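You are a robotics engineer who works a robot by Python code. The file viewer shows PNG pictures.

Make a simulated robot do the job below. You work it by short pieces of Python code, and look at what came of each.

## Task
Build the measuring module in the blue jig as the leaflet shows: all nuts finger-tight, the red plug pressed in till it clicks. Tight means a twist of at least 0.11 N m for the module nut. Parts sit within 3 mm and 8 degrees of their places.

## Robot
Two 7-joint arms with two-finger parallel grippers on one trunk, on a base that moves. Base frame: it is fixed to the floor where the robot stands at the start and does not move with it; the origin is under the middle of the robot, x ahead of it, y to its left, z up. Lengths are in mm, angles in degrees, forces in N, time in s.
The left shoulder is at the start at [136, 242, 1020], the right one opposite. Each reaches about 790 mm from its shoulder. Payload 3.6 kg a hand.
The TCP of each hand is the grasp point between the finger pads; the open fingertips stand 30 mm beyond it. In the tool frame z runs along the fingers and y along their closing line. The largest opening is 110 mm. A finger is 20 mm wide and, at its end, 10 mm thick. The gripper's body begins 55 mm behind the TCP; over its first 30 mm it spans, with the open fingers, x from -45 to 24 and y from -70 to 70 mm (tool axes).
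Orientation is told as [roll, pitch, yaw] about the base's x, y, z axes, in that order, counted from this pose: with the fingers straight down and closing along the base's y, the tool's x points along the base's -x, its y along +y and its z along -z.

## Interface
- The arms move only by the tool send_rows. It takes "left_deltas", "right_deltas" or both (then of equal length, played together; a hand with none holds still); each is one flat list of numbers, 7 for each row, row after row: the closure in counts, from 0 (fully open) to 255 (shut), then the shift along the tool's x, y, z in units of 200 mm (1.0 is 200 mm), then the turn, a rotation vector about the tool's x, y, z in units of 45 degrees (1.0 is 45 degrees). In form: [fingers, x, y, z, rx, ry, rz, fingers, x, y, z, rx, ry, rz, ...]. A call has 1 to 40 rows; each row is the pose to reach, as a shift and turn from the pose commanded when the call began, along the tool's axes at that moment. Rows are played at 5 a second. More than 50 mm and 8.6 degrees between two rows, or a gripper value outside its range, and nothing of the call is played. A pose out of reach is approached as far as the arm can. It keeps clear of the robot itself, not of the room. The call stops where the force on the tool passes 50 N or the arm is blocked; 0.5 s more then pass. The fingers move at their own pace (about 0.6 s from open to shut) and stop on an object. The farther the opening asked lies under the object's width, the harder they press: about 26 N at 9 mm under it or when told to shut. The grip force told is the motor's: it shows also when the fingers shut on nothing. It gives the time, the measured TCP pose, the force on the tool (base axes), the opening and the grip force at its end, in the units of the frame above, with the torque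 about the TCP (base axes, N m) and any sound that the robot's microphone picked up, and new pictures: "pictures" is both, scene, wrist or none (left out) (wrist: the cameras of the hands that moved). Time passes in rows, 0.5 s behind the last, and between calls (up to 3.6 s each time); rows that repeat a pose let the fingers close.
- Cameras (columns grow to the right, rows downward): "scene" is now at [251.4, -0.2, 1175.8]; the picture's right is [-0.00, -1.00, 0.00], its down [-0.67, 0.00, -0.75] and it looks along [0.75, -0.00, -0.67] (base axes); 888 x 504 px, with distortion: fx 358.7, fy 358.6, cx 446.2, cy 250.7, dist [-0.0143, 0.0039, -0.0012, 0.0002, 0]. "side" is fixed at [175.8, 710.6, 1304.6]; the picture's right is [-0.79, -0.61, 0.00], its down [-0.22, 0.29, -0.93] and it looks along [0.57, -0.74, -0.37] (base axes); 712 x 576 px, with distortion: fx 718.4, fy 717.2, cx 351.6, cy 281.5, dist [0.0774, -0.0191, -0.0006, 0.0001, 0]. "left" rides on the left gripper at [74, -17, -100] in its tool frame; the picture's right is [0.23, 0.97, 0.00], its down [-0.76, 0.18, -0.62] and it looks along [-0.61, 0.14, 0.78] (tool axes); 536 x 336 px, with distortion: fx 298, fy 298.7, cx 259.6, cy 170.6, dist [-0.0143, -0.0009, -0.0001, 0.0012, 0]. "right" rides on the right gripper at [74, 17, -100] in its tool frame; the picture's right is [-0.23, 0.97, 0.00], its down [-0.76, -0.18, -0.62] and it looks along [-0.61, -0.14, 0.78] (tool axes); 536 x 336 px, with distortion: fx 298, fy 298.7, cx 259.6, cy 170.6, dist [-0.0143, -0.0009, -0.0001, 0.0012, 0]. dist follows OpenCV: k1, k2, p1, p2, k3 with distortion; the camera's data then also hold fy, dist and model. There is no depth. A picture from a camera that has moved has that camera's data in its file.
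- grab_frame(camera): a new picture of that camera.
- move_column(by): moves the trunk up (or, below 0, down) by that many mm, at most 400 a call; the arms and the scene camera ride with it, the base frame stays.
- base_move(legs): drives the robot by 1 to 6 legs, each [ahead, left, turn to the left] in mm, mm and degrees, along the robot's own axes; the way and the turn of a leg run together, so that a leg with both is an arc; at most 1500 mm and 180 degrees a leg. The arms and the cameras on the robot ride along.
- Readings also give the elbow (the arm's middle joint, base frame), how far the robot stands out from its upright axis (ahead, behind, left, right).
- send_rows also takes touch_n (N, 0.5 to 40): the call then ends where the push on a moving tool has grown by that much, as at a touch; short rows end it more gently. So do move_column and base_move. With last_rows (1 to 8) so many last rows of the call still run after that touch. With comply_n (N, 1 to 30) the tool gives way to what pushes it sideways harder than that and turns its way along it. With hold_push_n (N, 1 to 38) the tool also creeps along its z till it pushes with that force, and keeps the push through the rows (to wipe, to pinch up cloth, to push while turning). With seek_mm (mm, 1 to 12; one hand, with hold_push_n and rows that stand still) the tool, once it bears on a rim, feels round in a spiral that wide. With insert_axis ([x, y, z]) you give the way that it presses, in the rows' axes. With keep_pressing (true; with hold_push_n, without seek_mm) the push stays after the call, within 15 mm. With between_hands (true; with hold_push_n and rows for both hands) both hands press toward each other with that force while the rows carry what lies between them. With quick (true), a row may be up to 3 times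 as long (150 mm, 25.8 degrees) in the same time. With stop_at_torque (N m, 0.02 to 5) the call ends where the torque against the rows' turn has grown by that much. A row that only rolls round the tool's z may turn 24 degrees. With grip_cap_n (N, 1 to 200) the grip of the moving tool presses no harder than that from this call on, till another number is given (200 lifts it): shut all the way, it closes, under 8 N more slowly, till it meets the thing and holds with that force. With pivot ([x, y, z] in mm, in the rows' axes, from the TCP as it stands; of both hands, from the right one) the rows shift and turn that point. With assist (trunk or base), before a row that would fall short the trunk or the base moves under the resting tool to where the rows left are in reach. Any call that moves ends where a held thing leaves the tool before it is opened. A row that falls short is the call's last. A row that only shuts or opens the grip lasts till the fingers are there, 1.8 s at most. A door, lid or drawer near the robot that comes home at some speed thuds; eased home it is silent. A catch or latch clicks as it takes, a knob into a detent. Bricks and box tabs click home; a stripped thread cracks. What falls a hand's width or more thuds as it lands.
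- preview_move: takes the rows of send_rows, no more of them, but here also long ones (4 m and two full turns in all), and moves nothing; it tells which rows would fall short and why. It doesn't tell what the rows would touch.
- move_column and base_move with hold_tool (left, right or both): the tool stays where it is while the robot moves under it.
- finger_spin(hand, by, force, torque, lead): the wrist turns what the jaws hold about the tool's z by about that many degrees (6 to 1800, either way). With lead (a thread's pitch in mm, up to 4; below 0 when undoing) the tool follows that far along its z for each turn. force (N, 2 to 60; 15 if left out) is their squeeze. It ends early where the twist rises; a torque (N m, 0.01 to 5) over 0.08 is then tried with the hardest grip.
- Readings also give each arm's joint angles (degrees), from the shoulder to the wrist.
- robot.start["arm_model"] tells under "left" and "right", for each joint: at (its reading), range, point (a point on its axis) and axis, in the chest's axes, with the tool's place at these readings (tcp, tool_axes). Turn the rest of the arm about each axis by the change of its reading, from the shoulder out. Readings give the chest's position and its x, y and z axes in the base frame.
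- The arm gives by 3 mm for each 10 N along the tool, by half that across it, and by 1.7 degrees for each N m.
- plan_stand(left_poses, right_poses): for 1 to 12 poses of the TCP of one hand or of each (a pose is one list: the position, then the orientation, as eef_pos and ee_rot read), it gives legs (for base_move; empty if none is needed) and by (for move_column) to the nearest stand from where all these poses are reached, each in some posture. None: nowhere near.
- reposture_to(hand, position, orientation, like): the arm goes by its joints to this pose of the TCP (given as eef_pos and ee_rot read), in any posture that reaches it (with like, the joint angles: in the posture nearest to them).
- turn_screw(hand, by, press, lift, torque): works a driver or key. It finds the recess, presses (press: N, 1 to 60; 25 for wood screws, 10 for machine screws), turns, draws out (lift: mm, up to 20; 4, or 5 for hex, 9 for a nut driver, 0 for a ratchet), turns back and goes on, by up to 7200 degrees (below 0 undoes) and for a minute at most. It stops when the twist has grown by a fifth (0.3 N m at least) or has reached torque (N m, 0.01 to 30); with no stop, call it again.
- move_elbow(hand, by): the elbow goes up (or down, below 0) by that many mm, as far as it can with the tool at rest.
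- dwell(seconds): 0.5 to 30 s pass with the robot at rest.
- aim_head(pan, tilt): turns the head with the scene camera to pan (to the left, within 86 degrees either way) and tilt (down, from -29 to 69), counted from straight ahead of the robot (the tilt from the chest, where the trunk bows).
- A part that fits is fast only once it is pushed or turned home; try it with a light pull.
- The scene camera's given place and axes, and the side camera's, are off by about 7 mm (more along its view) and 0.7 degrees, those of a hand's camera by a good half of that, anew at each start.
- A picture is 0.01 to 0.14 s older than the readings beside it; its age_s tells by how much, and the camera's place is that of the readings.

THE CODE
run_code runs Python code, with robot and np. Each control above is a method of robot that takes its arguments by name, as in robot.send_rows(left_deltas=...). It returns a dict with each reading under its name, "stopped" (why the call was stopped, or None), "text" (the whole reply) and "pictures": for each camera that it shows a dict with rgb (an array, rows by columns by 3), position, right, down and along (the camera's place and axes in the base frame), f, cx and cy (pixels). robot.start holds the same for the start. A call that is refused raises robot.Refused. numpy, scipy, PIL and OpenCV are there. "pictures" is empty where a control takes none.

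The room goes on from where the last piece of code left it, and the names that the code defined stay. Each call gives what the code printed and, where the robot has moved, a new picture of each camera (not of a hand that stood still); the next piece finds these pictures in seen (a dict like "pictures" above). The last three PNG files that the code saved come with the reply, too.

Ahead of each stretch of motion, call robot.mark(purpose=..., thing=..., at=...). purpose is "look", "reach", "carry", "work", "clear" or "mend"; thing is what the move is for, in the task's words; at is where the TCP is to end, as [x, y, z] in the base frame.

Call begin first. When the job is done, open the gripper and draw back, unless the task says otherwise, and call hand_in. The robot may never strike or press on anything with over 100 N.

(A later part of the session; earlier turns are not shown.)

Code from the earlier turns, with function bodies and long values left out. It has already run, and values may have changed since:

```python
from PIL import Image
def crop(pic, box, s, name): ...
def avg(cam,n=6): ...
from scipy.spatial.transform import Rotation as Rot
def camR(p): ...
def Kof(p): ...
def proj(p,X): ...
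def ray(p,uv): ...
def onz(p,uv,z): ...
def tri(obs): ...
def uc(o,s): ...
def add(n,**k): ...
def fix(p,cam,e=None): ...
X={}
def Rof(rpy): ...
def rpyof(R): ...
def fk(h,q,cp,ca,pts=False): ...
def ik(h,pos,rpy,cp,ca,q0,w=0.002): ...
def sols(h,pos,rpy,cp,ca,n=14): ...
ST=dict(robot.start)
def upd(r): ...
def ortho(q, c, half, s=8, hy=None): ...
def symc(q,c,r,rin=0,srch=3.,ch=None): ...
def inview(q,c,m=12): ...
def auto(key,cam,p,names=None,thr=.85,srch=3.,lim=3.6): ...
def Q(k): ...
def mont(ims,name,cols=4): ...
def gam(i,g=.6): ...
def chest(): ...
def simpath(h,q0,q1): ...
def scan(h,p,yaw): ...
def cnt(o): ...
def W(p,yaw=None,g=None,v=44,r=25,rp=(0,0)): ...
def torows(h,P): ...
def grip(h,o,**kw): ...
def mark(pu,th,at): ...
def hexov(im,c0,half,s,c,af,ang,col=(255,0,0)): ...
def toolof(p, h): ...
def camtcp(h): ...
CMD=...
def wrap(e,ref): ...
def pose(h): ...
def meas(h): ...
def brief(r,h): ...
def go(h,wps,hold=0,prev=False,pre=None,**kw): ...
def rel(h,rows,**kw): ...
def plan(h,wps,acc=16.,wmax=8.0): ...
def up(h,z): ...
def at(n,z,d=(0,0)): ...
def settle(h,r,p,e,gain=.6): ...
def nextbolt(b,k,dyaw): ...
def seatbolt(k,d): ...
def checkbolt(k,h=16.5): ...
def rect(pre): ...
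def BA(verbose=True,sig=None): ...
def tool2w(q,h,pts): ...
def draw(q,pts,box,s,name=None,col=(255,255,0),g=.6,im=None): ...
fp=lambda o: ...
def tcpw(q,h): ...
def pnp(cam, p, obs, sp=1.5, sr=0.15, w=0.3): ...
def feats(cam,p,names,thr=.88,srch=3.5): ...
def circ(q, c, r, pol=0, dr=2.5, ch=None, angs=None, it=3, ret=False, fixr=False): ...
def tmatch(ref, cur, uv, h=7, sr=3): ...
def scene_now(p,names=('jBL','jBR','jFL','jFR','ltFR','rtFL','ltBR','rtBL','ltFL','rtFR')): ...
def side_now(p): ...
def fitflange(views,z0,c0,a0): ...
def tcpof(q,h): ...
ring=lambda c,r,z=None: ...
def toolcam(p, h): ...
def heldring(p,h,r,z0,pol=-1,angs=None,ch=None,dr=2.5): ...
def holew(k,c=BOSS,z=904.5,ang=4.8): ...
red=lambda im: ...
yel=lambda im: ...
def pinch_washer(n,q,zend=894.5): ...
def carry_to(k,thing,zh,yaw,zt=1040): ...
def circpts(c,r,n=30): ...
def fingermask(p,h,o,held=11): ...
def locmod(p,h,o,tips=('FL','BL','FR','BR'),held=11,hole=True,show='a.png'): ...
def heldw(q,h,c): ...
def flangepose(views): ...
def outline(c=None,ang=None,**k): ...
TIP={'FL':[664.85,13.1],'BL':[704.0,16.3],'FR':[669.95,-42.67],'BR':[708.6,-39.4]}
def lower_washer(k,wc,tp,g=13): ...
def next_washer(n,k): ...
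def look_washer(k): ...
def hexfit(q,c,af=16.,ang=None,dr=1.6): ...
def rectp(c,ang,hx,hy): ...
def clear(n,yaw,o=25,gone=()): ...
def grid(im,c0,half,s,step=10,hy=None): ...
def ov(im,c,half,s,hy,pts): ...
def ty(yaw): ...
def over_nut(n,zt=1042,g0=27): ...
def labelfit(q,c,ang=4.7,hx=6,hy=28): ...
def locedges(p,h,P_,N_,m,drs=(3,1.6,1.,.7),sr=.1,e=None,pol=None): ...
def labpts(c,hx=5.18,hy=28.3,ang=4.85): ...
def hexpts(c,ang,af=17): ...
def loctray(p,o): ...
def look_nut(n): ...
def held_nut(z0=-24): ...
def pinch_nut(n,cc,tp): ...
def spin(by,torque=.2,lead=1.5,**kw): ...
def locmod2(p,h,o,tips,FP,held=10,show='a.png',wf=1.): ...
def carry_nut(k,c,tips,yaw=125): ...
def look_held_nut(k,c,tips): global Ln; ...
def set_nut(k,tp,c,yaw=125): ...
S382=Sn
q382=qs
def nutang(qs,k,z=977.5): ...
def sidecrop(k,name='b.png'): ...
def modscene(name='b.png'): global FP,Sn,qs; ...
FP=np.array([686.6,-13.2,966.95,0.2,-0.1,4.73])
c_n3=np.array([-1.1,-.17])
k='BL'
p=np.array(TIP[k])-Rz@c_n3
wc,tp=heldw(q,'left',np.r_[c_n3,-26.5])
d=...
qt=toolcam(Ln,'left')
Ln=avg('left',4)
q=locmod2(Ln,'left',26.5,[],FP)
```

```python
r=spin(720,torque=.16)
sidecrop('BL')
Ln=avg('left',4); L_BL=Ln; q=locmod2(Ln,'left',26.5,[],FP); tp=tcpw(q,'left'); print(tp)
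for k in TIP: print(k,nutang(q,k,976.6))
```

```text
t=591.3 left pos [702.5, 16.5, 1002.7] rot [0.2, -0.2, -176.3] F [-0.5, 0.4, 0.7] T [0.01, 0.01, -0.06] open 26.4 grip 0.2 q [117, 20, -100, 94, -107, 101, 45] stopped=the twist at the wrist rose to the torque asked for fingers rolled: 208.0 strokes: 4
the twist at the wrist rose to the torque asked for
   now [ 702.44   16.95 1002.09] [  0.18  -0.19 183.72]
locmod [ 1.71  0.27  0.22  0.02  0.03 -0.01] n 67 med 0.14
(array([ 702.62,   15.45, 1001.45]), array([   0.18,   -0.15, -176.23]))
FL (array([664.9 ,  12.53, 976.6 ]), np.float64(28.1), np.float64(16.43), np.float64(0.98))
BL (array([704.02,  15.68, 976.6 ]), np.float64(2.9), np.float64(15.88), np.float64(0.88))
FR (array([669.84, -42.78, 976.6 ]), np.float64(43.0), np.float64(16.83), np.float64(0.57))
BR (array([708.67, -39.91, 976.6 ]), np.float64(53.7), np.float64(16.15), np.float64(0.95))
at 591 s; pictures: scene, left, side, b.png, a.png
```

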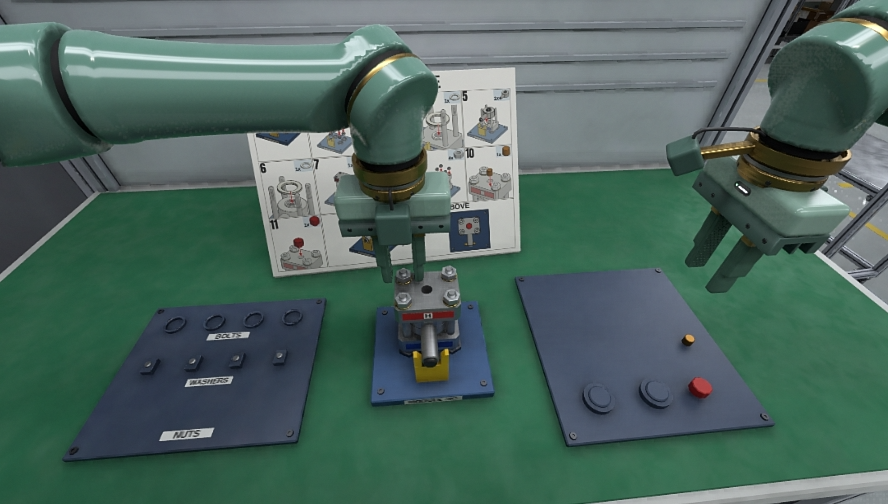

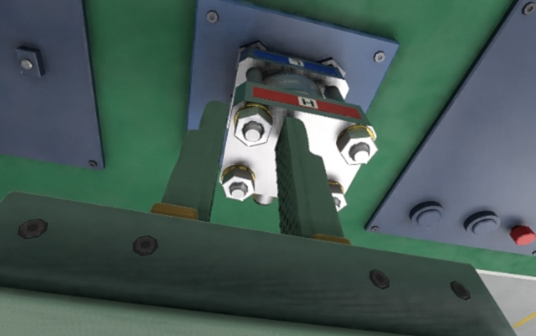

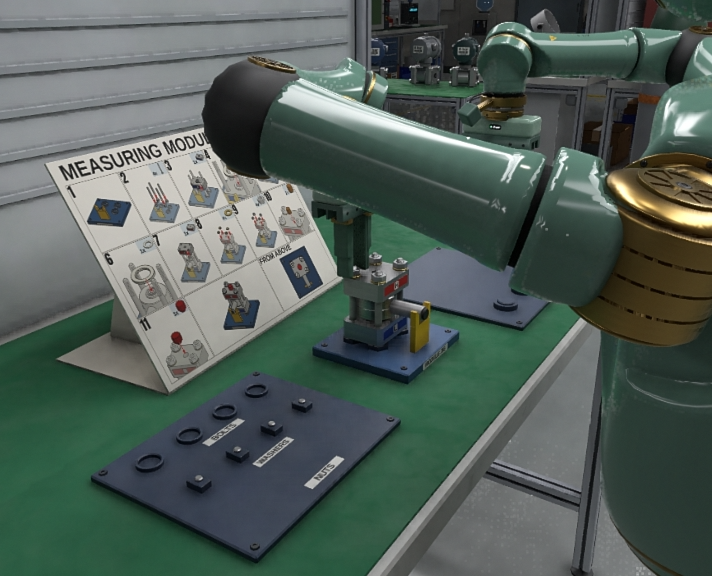

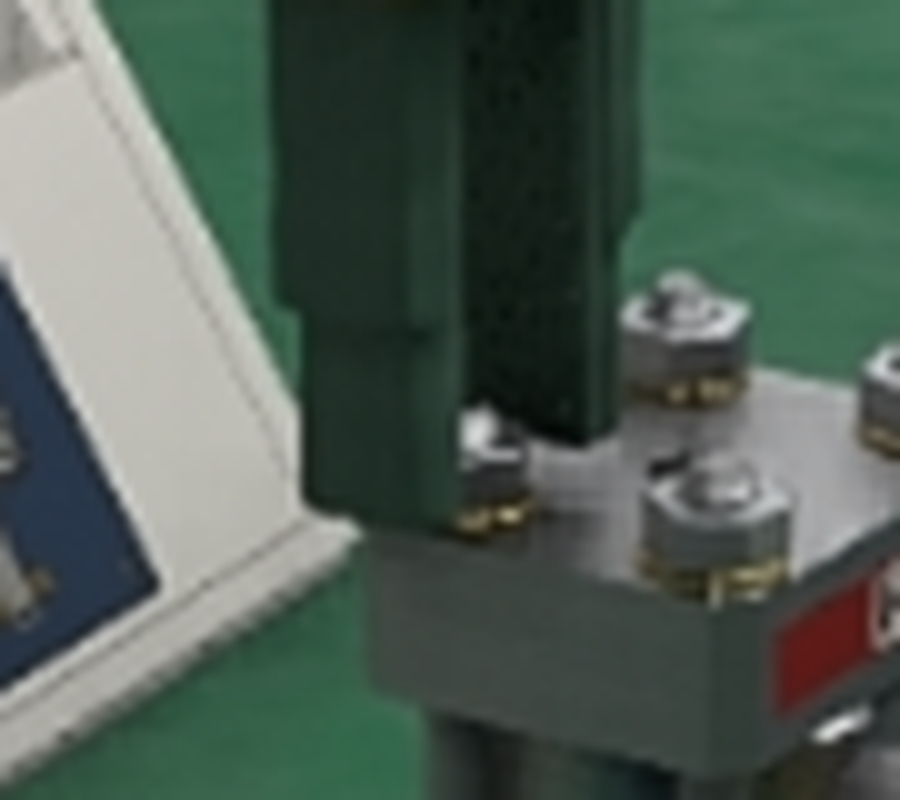

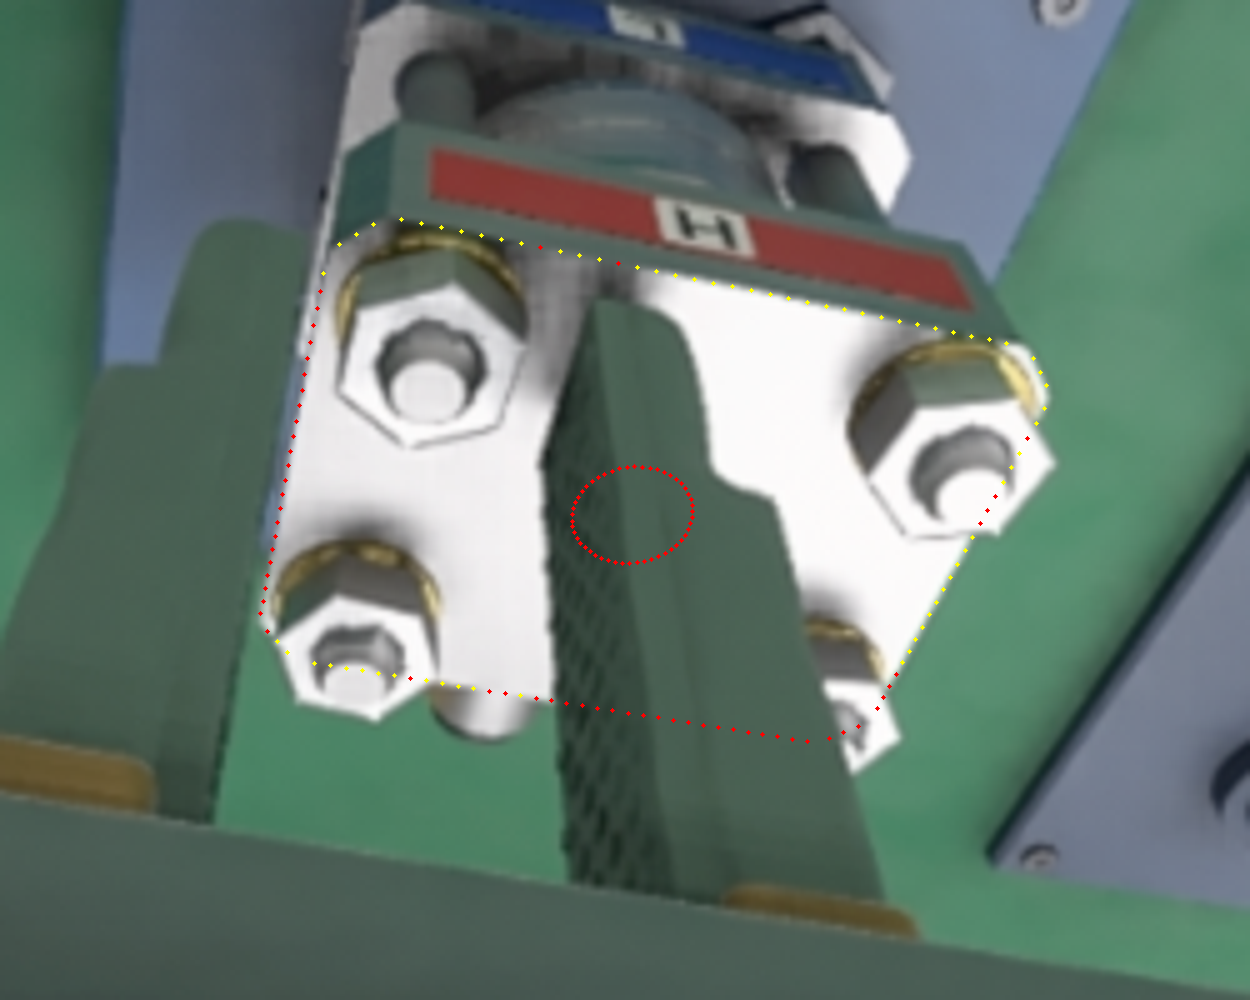

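```python
NC={'FL':[664.9,12.5],'BL':[704.0,15.7],'FR':[669.8,-42.8],'BR':[708.7,-39.9]}
def hop(k,yaw,tp):
    CMD['left'][0]=tp[0].copy()
    mark('reach','nut',np.r_[NC[k],1000.8])
    go('left',[W(up('left',1020),None,27,r=8,v=14),W(np.r_[NC[k],1020],yaw,27,r=6,v=25),W(np.r_[NC[k],1013],yaw,27,v=8)])
    Ln=avg('left',4); q=locmod2(Ln,'left',27,[],FP); tp=tcpw(q,'left'); f=nutang(q,k,976.6); print(tp,f)
    return tp,f
def drop_on(k,yaw,tp,f):
    CMD['left'][0]=tp[0].copy(); c=f[0][:2]
    assert np.hypot(*(c-tp[0][:2]))<4 and np.hypot(*(c-np.array(NC[k])))<1.5
    return go('left',[W(np.r_[c,1007],yaw,27,v=4,r=1),W(np.r_[c,1001],yaw,27,v=3)],touch_n=3)
print(pose('left'))
tp,f=hop('BR',174,tp)
```

```text
(array([ 702.44,   16.95, 1002.09]), array([  0.18,  -0.19, 183.72]))
t=592.7 left pos [708.5, -38.6, 1013.5] rot [0.0, -0.1, 174.0] F [0.8, 0.4, 0.3] T [0.01, -0.01, 0.02] open 26.4 grip 0.1 q [118, 9, -100, 85, -105, 102, 35] stopped=None
   cmd [ 708.7  -39.9 1013. ] read-cmd [-0.2  1.3  0.5] cam-cmd [0.71 2.2  0.74] rot [ 0.01 -0.02 -0.  ]
locmod [ 1.65 -0.39  0.6   0.01 -0.01 -0.04] n 90 med 0.23
(array([ 709.56,  -39.48, 1013.01]), array([ -0.02,   0.06, 174.03])) (array([708.65, -40.04, 976.6 ]), np.float64(54.0), np.float64(15.92), np.float64(0.93))
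at 593 s; pictures: scene, left, side, a.png
```

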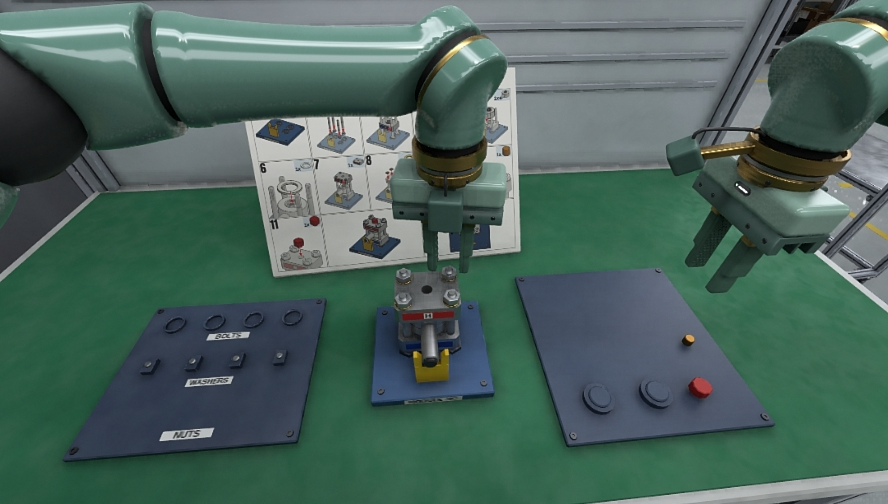

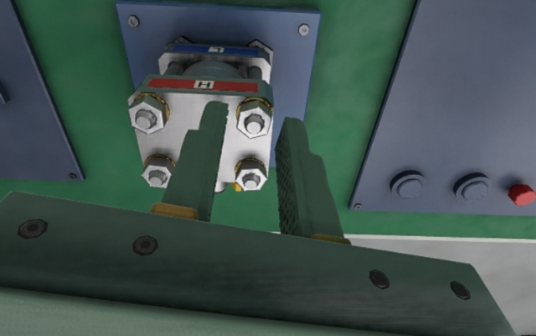

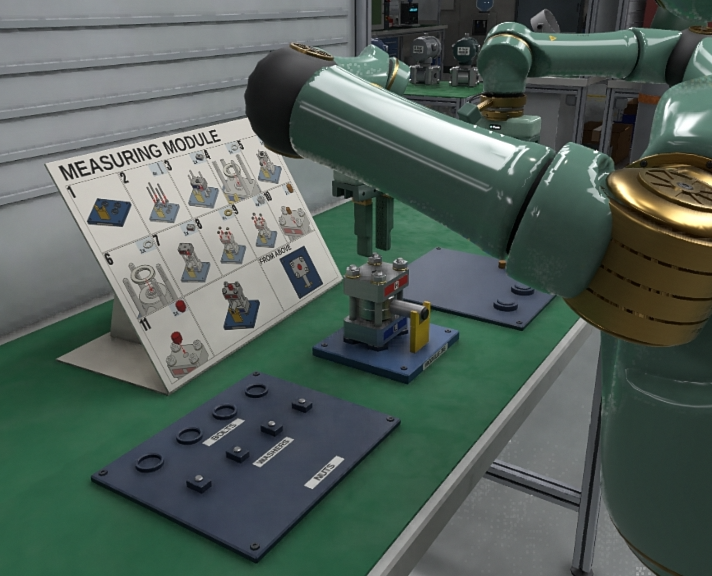

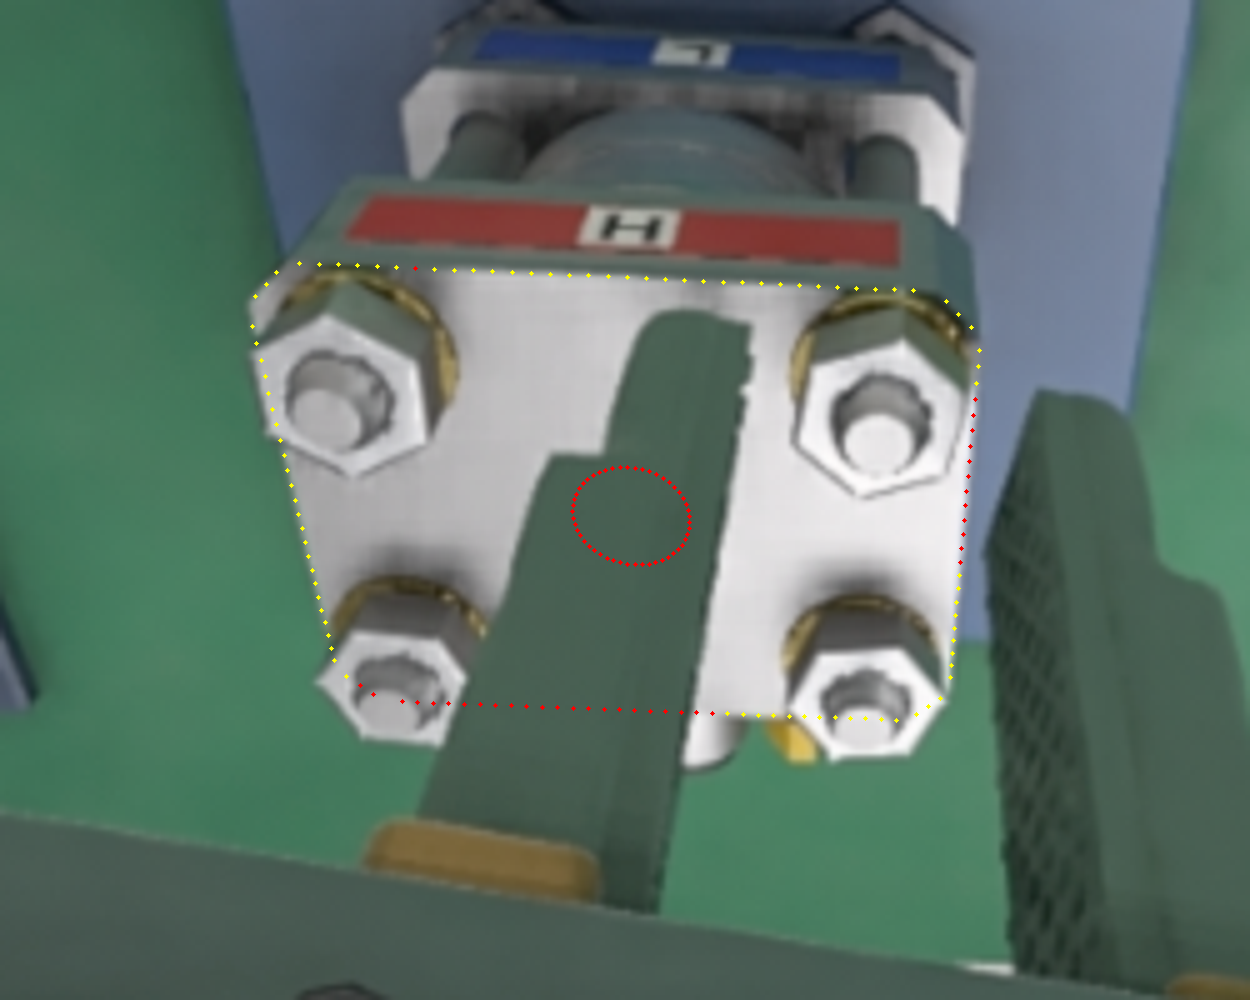

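```python
r=drop_on('BR',174,tp,f)
if not r['stopped']:
    mark('work','nut',np.r_[NC['BR'],1001])
    r=grip('left',0); T0=r['left_torque']; y0=r['left_ee_rot'][2]
    r=rel('left',[(0,[0,0,0],-1.5*i) for i in range(1,33)],stop_at_torque=.15)
    print(T0,r['left_torque'],y0,r['left_ee_rot'][2],r['left_opening']); print(r['text'][-300:])
    Ln=avg('left',4); q=locmod2(Ln,'left',16.2,[],FP); tp=tcpw(q,'left'); print(tp)
    for k in TIP: print(k,nutang(q,k,976.6))
```

```text
t=593.9 left pos [708.5, -39.6, 1000.1] rot [0.1, 0.0, 174.1] F [-0.2, 0.0, -0.4] T [-0.02, -0.02, 0.02] open 26.4 grip 0.1 q [116, 9, -100, 85, -106, 101, 36] stopped=None
   cmd [ 708.65  -40.04 1001.  ] read-cmd [-0.15  0.44 -0.9 ] cam-cmd [-1.13  1.21  0.26] rot [ 0.07 -0.06  0.05]
t=595.1 left pos [708.4, -39.7, 1000.2] rot [0.2, -0.1, 173.6] F [1.6, 0.1, 0.3] T [0.0, 0.01, 0.01] open 16.3 grip 25.7 q [116, 9, -100, 85, -105, 101, 36] stopped=None
   cmd [ 708.27  -39.55 1000.81] read-cmd [ 0.13 -0.15 -0.61] cam-cmd [ 0.15 -0.06 -0.13] rot [ 0.1  -0.01 -0.4 ]
t=596.0 left pos [708.1, -39.7, 1000.2] rot [0.1, -0.2, 172.4] F [0.7, 0.8, -0.1] T [0.0, 0.01, -0.04] open 16.4 grip 27.0 q [117, 9, -100, 85, -105, 101, 35] stopped=stopped in row 3 (left hand): the torque grew by the amount asked; the commanded pose is now the measured one
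   cmd [ 708.35  -39.61 1000.59] read-cmd [-0.25 -0.09 -0.39] cam-cmd [-0.63  0.13 -0.34] rot [-0.01 -0.13 46.63]
[0.0, 0.01, 0.01] [0.0, 0.01, -0.04] 173.6 172.4 16.4
ands out: [601.0, 318.0, 327.0, 566.0]
chest position: [278.4, -35.4, 1138.7]
chest axes: [[0.9809, 0.0, -0.1944], [0.0, 1.0, 0.0001], [0.1944, -0.0001, 0.9809]]
head pan, tilt: [-0.1, 41.7]
stopped in row 3 (left hand): the torque grew by the amount asked; the commanded pose is now the measured one
locmod [ 0.46  1.66 -1.27  0.51  0.07 -0.01] n 61 med 0.14
(array([ 708.15,  -40.19, 1001.6 ]), array([ -0.06,   0.39, 172.62]))
FL (array([664.74,  12.51, 976.6 ]), np.float64(27.4), np.float64(16.56), np.float64(1.0))
BL (array([703.86,  15.57, 976.6 ]), np.float64(3.6), np.float64(16.24), np.float64(1.0))
FR (array([669.9 , -43.23, 976.6 ]), np.float64(-18.1), np.float64(16.36), np.float64(0.9))
BR (array([708.61, -40.32, 976.6 ]), np.float64(-7.3), np.float64(16.02), np.float64(0.93))
at 596 s; pictures: scene, left, side, a.png
```

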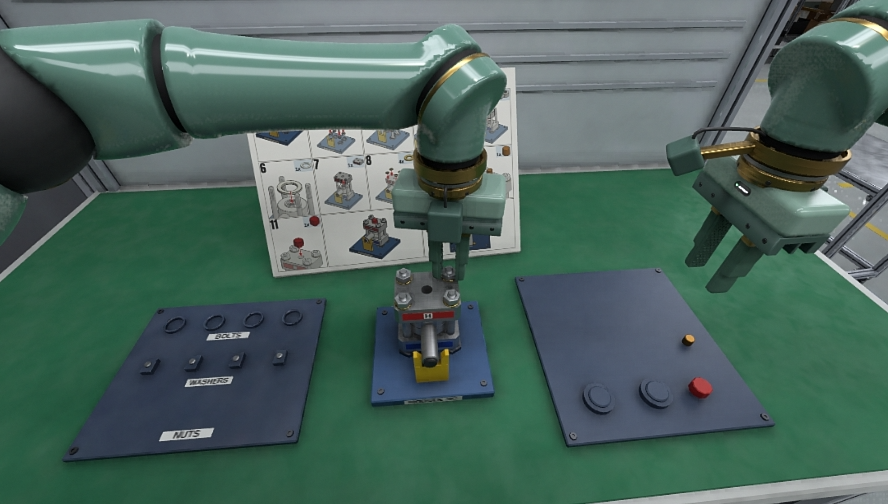

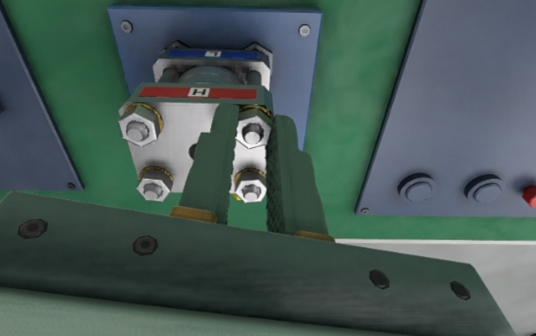

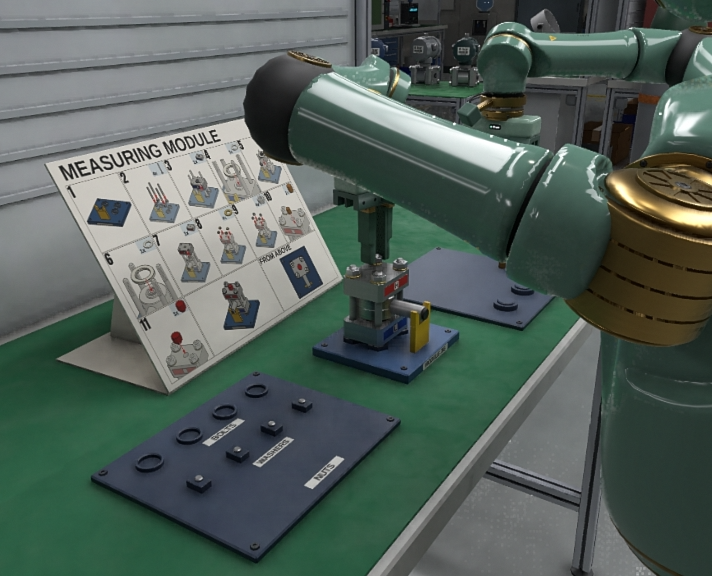

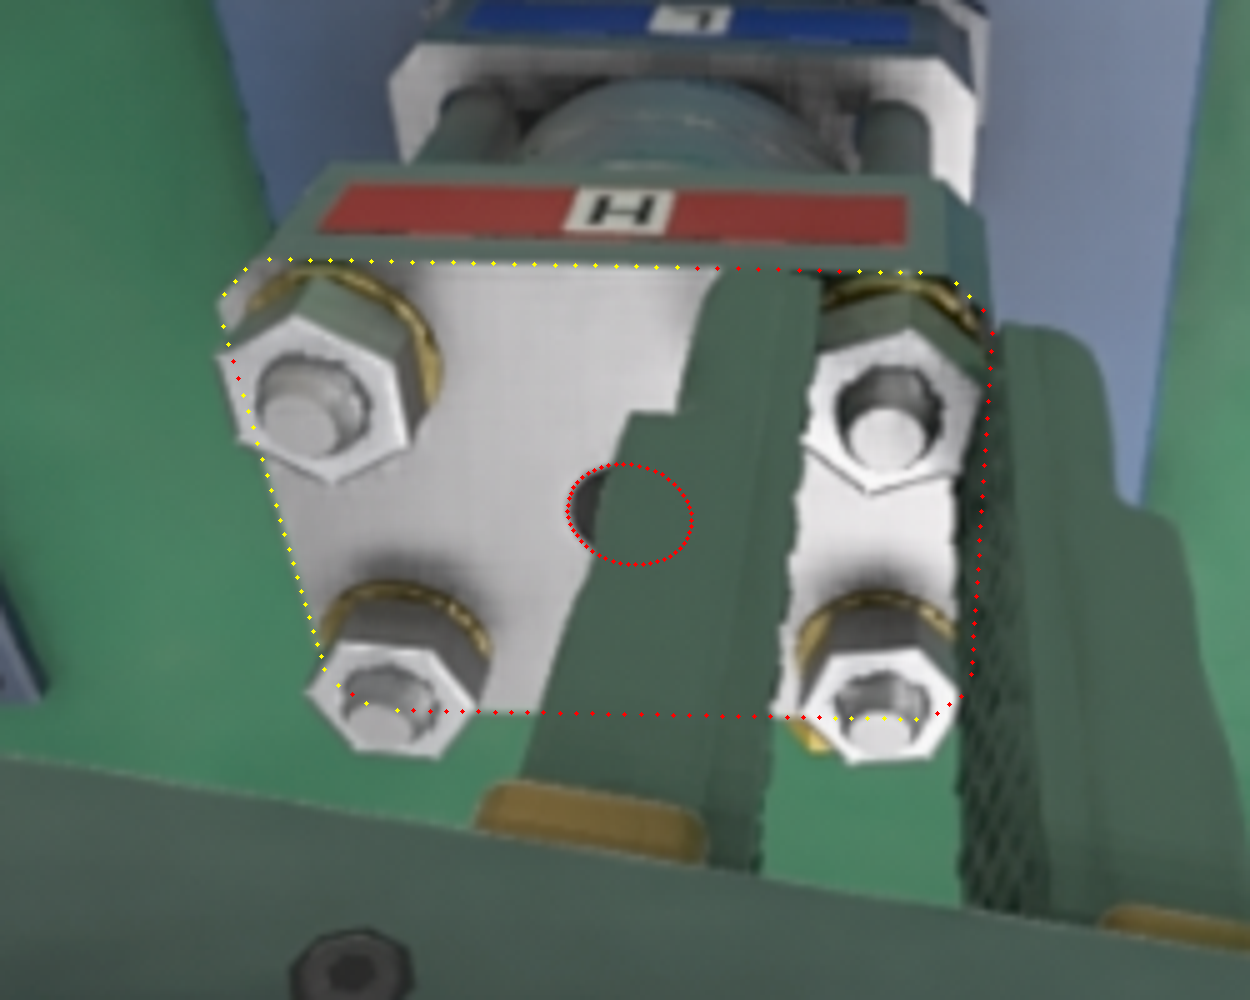

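```python
print(ST['right_eef_pos'],ST['right_ee_rot'],X['filt'],X['plug'])
R0=avg('right',6); Sn=avg('scene',6); qs=scene_now(Sn); qr=fix(R0,'right'); Dn=avg('side',6); qd=side_now(Dn)
Image.fromarray(np.clip(R0['rgb'],0,255).astype(np.uint8)).resize((1072,672),Image.LANCZOS).save('a.png')
ims=[]
for q,p in((qr,R0),(qs,Sn),(qd,Dn)):
    for n in('filt','plug'):
        u=proj(q,np.array(X[n])-[0,0,6])[0]; h=22
        ims.append(np.array(Image.fromarray(np.clip(p['rgb'],0,255).astype(np.uint8)).crop((int(u[0]-h),int(u[1]-h),int(u[0]+h),int(u[1]+h))).resize((440,440),Image.LANCZOS)))
mont([ims[i] for i in(0,2,4,1,3,5)],'b.png',3)
print(list(X.keys()))
```

```text
[677.4, -330.0, 1027.7] [-0.1, 0.0, -85.4] [ 677.14 -369.23  878.31] [ 605.26 -343.53  884.61]
scene refs 6 0.2
['ltFL', 'ltFR', 'ltBL', 'b1', 'b2', 'b3', 'b4', 'n1', 'n2', 'n3', 'n4', 'w1', 'w2', 'w3', 'w4', 'p1', 'p3', 'p4', 'jBL', 'jBR', 'jFL', 'jFR', 'kBL', 'kBR', 'kFL', 'fkL', 'fkR', 'rtBL', 'rtFL', 'rtFR', 'LBL', 'LBR', 'LFL', 'LFR', 'HBL', 'HBR', 'HFL', 'HFR', 'Hc', 'cell', 'g1', 'g2', 'plug', 'filt', 'ltBR', 'kFR', 'tBL', 'tBR', 'tFL', 'tFR', 'p2']
at 596 s; pictures: a.png, b.png
```

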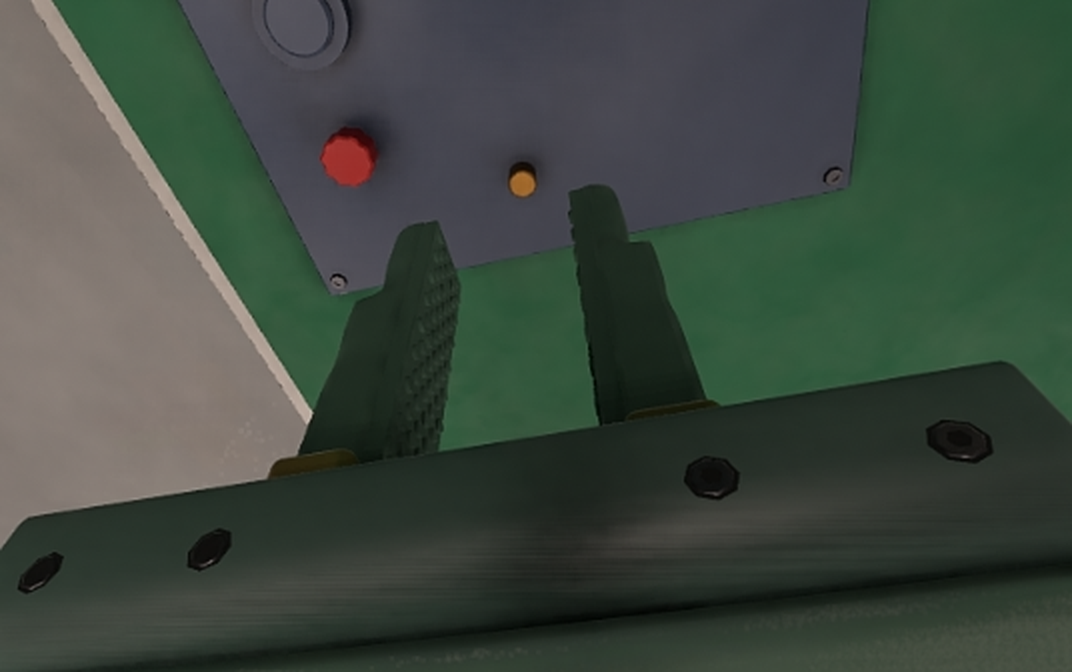

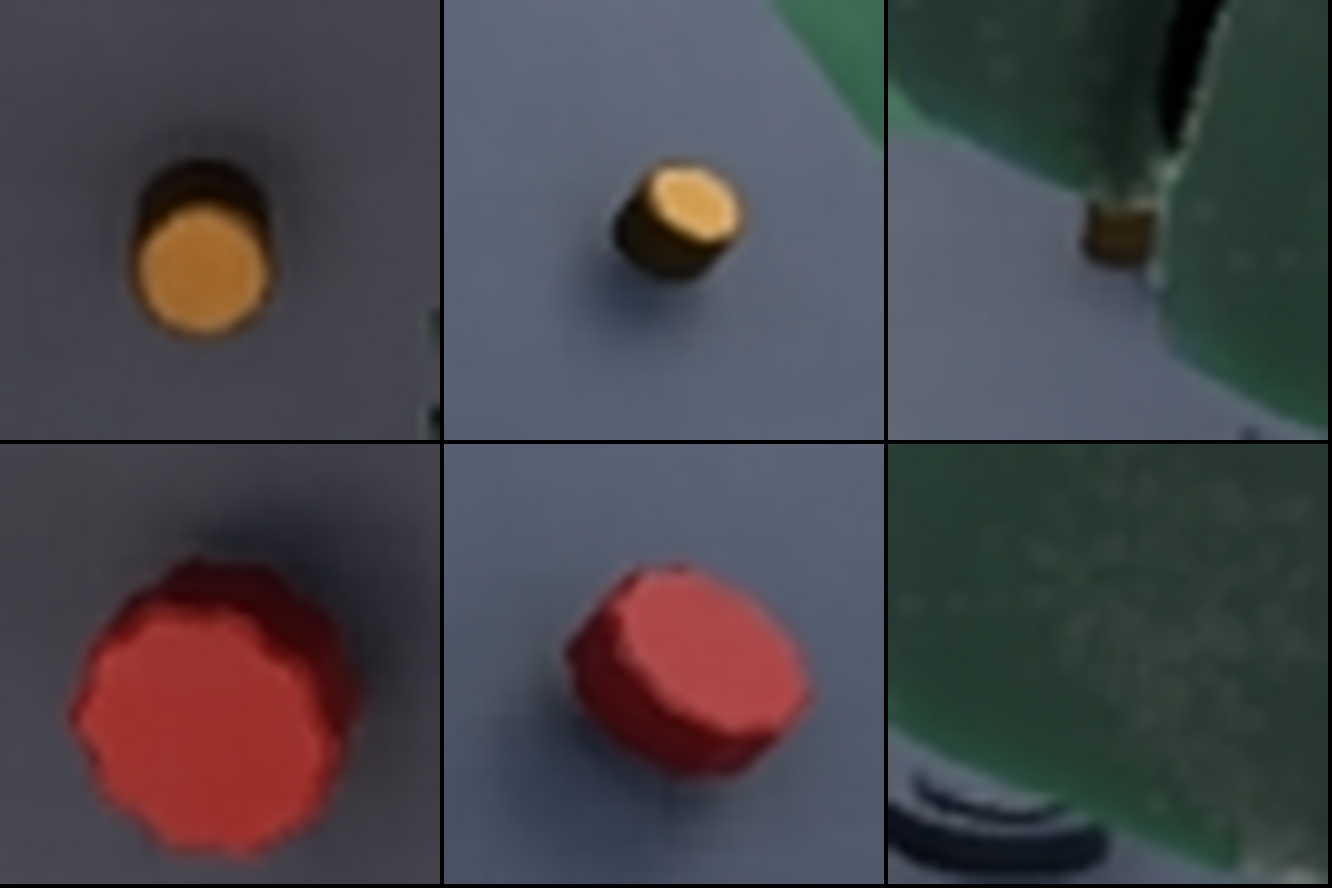

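```python
def cr(p,box,s): return np.array(Image.fromarray(np.clip(p['rgb'],0,255).astype(np.uint8)).crop(box).resize(((box[2]-box[0])*s,(box[3]-box[1])*s),Image.LANCZOS))
mont([cr(S382,(460,148,520,208),8),cr(S382,(270,212,330,272),8),cr(Dn,(150,292,230,372),6),cr(Dn,(205,262,285,342),6)],'a.png',2)
qr2=pnp('right',R0,[(X[n],symc(R0,proj(qr,X[n])[0],4)[0] if False else proj(qr,X[n])[0]) for n in('rtFR',)]) if False else qr
red=lambda im: im[...,0]-.5*(im[...,1]+im[...,2]); org=lambda im: im[...,0]-im[...,2]
for nm,q in(('right',qr),('scene',qs)):
    print(nm,'filt',circ(q,X['filt'],5.5,-1,ch=lambda im:im[...,0]),'plug',circ(q,X['plug'],10.5,-1,ch=lambda im:im[...,0]))
```

```text
right filt (array([ 674.47, -369.9 ,  878.31]), np.float64(5.484816275892896), np.float64(0.9166666666666666)) plug (array([ 603.86, -346.3 ,  884.61]), np.float64(9.963876516118631), np.float64(0.43333333333333335))
scene filt (array([ 676.77, -368.82,  878.31]), np.float64(5.390143139954187), np.float64(0.5666666666666667)) plug (array([ 605.52, -345.55,  884.61]), np.float64(10.25643522195757), np.float64(0.43333333333333335))
at 596 s; pictures: a.png
```

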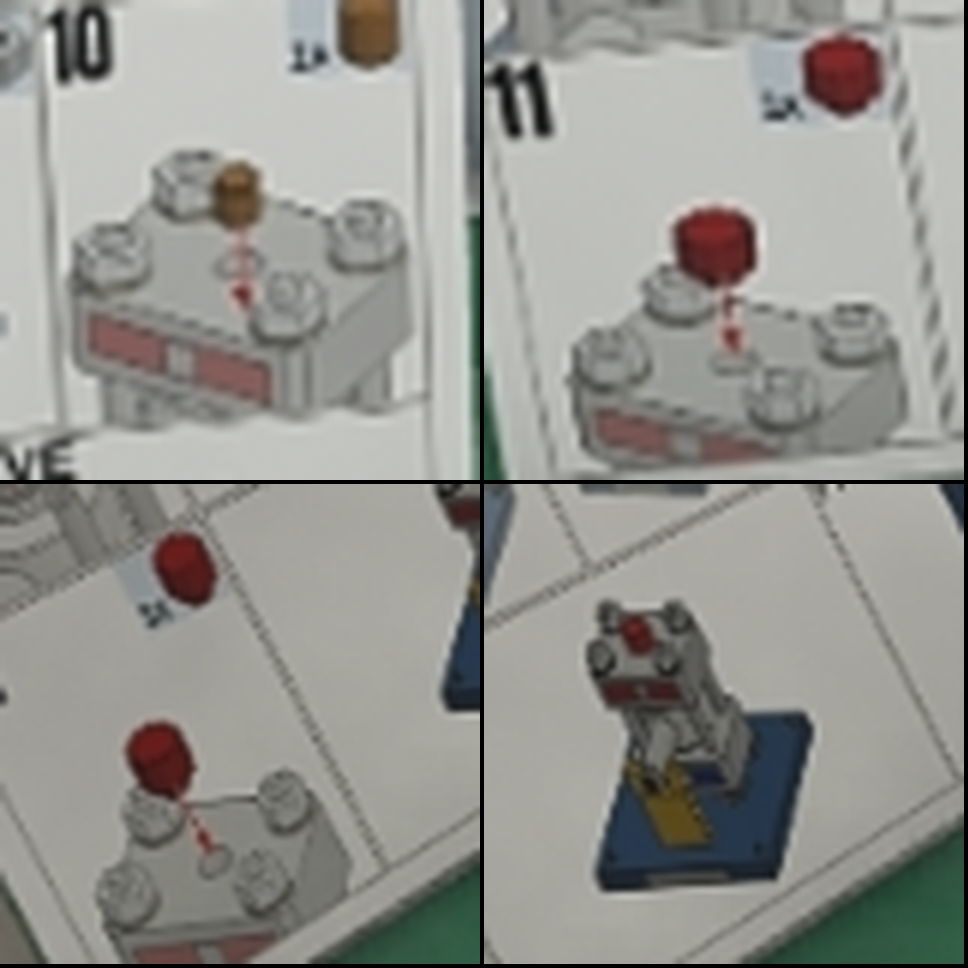

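```python
print(X['rtFL'],X['rtFR'],X['rtBL'],X['g1'],X['g2'])
g=X['rtBL']+X['rtFR']-X['rtFL']; c,s=symc(qs,g,4.5,srch=2.5); print(g,c,s)
for n in('rtFL','rtFR','rtBL'): print(n,symc(qs,X[n],4.5,srch=2.5))
X['rtBR']=c
obs=[]
for n in('rtFR','rtBR'):
    c,s=symc(qr,X[n],4.5,srch=4); print(n,c,s); obs.append((X[n],proj(qr,c)[0]))
qr2=pnp('right',R0,obs,sr=.1)
Rr=lambda im:im[...,0]
for n,r0 in(('filt',5.5),('plug',10.5)):
    a=symc(qr2,X[n],r0+1,srch=4,ch=Rr)[0]; b=symc(qs,X[n],r0+1,srch=4,ch=Rr)[0]
    if n=='filt': a=circ(qr2,a,r0,-1,ch=Rr,dr=1.5)[0]; b=circ(qs,b,r0,-1,ch=Rr,dr=1.5)[0]
    print(n,a,b,tri([(qr2,proj(qr2,a)[0]),(qs,proj(qs,b)[0])]))
ims=[]
for q in(qr2,qs):
    for n in('filt','plug'):
        ims.append(grid(gam(ortho(q,X[n],22,12),.7),X[n],22,12))
mont(ims,'a.png',2)
```

```text
[ 554.47 -179.24  869.27] [ 574.4  -410.18  869.3 ] [ 795.97 -158.67  869.25] [ 595.97 -220.04  879.39] [ 601.81 -291.6   879.63]
[ 815.91 -389.61  869.27] [ 812.27 -387.54  869.27] 0.8244258761405945
rtFL (array([ 555.53, -180.26,  869.27]), np.float64(0.5650247931480408))
rtFR (array([ 575.08, -411.81,  869.3 ]), np.float64(0.5961185693740845))
rtBL (array([ 793.02, -157.85,  869.25]), np.float64(0.5546624660491943))
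rtFR [ 575.9  -409.08  869.3 ] 0.4596095681190491
rtBR [ 810.16 -389.66  869.27] 0.4672614634037018
pnp right [ 0.3   0.29 -4.71 -0.02  0.05 -0.38] res [[-0.0, 0.6], [0.0, -0.5]]
filt [ 674.69 -369.01  878.31] [ 676.6  -369.17  878.31] (array([ 674.98, -367.67,  880.64]), [array([ 0.1, -0.4]), array([0.3, 0. ])])
plug [ 602.56 -345.67  884.61] [ 605.57 -345.58  884.61] (array([ 603.96, -344.03,  887.57]), [array([ 0.1, -0.7]), array([0.6, 0.1])])
at 596 s; pictures: a.png
```

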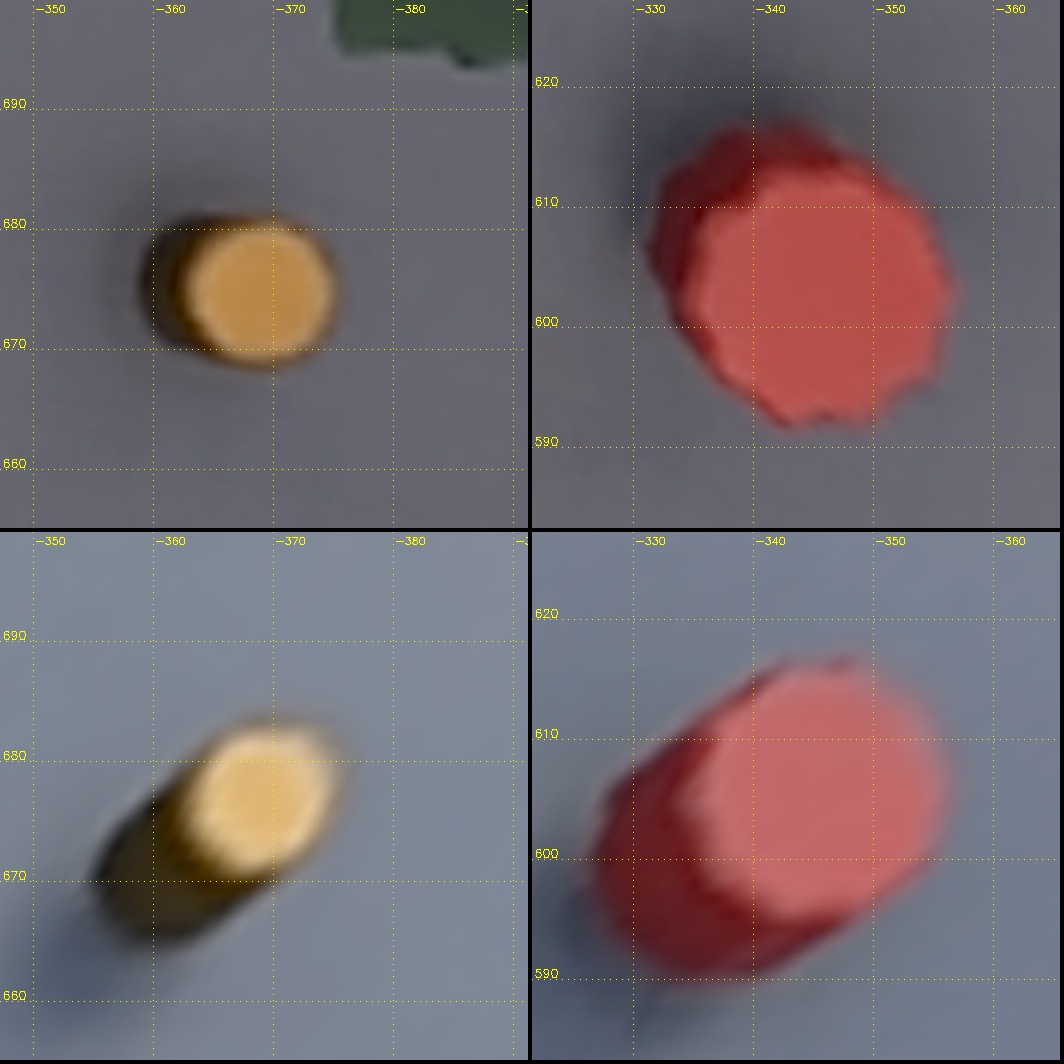

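```python
q=q382
for n in('rtFL','rtFR','rtBL','ltFR','ltBR'): print(n,X[n],symc(q,X[n],4.5,srch=2.5))
g=X['rtBL']+X['rtFR']-X['rtFL']; print(g,symc(q,g,4.5,srch=2.5))
q=Q('S3')
for n in('rtFL','rtFR','rtBL'): print('S3',n,X[n],symc(q,X[n],4.5,srch=2.5))
ims=[]
for q,n in((q382,'rtFR'),(q382,'rtBR'),(q382,'rtBL'),(qr,'rtFR'),(qr,'rtBR'),(q382,'rtFL')):
    c=g if n=='rtBR' else X[n]; ims.append(grid(gam(ortho(q,c,16,12),.7),c,16,12))
mont(ims,'a.png',3)
```

```text
rtFL [ 554.47 -179.24  869.27] (array([ 555.31, -180.16,  869.27]), np.float64(0.5202255249023438))
rtFR [ 574.4  -410.18  869.3 ] (array([ 574.84, -411.82,  869.3 ]), np.float64(0.45233967900276184))
rtBL [ 795.97 -158.67  869.25] (array([ 793.09, -158.06,  869.25]), np.float64(0.3021322190761566))
ltFR [557.83 140.03 869.26] (array([558.62, 141.2 , 869.26]), np.float64(0.36413878202438354))
ltBR [748.84 156.25 869.32] (array([745.84, 155.36, 869.32]), np.float64(0.23664827644824982))
[ 815.91 -389.61  869.27] (array([ 812.46, -387.67,  869.27]), np.float64(0.7295368313789368))
S3 rtFL [ 554.47 -179.24  869.27] (array([ 555.29, -180.18,  869.27]), np.float64(0.4881114661693573))
S3 rtFR [ 574.4  -410.18  869.3 ] (array([ 574.82, -411.78,  869.3 ]), np.float64(0.48531803488731384))
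S3 rtBL [ 795.97 -158.67  869.25] (array([ 798.22, -159.41,  869.25]), np.float64(0.30995094776153564))
at 596 s; pictures: a.png
```

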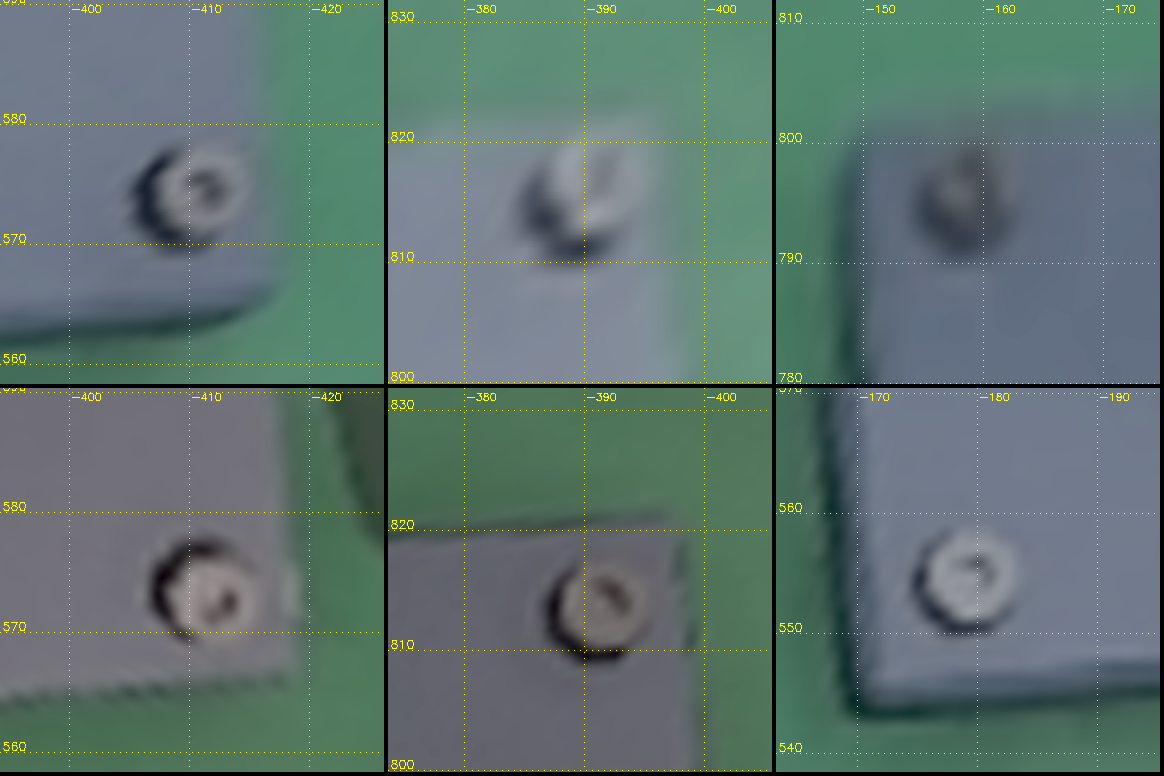

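```python
X['rtBR']=np.array([816.3,-390.3,869.27])
qr2=pnp('right',R0,[(X['rtFR']+[.1,-.5,0],proj(qr,[573.0,-411.6,869.3])[0]),(X['rtBR'],proj(qr,[813.6,-391.8,869.3])[0])],sr=.1)
qs=q382
for n,r0 in(('filt',5.5),('plug',10.5)):
    a=symc(qr2,X[n],r0+1,srch=4,ch=Rr)[0]; b=symc(qs,X[n],r0+1,srch=4,ch=Rr)[0]
    if n=='filt': a=circ(qr2,a,r0,-1,ch=Rr,dr=1.5)[0]; b=circ(qs,b,r0,-1,ch=Rr,dr=1.5)[0]
    t=tri([(qr2,proj(qr2,a)[0]),(qs,proj(qs,b)[0])]); print(n,a,b,t); X[n+'2']=t[0]
ims=[]
for q in(qr2,qs,qd if False else qs):
    for n,lv in(('filt2',[(0,6),(867.7,6)]),('plug2',[(0,11),(-10,11),(867.7,6.5)])):
        c=X[n]; pts=np.concatenate([circpts([c[0],c[1],c[2]+z if z<=0 else z],r,36)[0] for z,r in lv]); u=proj(q,c-[0,0,6])[0]
        ims.append(np.array(draw(q,pts,(int(u[0]-20),int(u[1]-20),int(u[0]+20),int(u[1]+20)),14,g=.7)))
mont(ims[:4],'a.png',2)
```

```text
pnp right [ 1.56 -0.83 -2.22  0.02  0.05 -0.05] res [[-0.0, 0.1], [0.1, -0.1]]
filt [ 676.44 -368.58  878.31] [ 676.53 -369.28  878.31] (array([ 676.34, -368.7 ,  878.65]), [array([-0.1,  0.3]), array([-0.2, -0. ])])
plug [ 605.29 -345.07  884.61] [ 605.53 -345.63  884.61] (array([ 605.34, -345.09,  885.03]), [array([-0. ,  0.2]), array([-0.2, -0. ])])
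at 596 s; pictures: a.png
```

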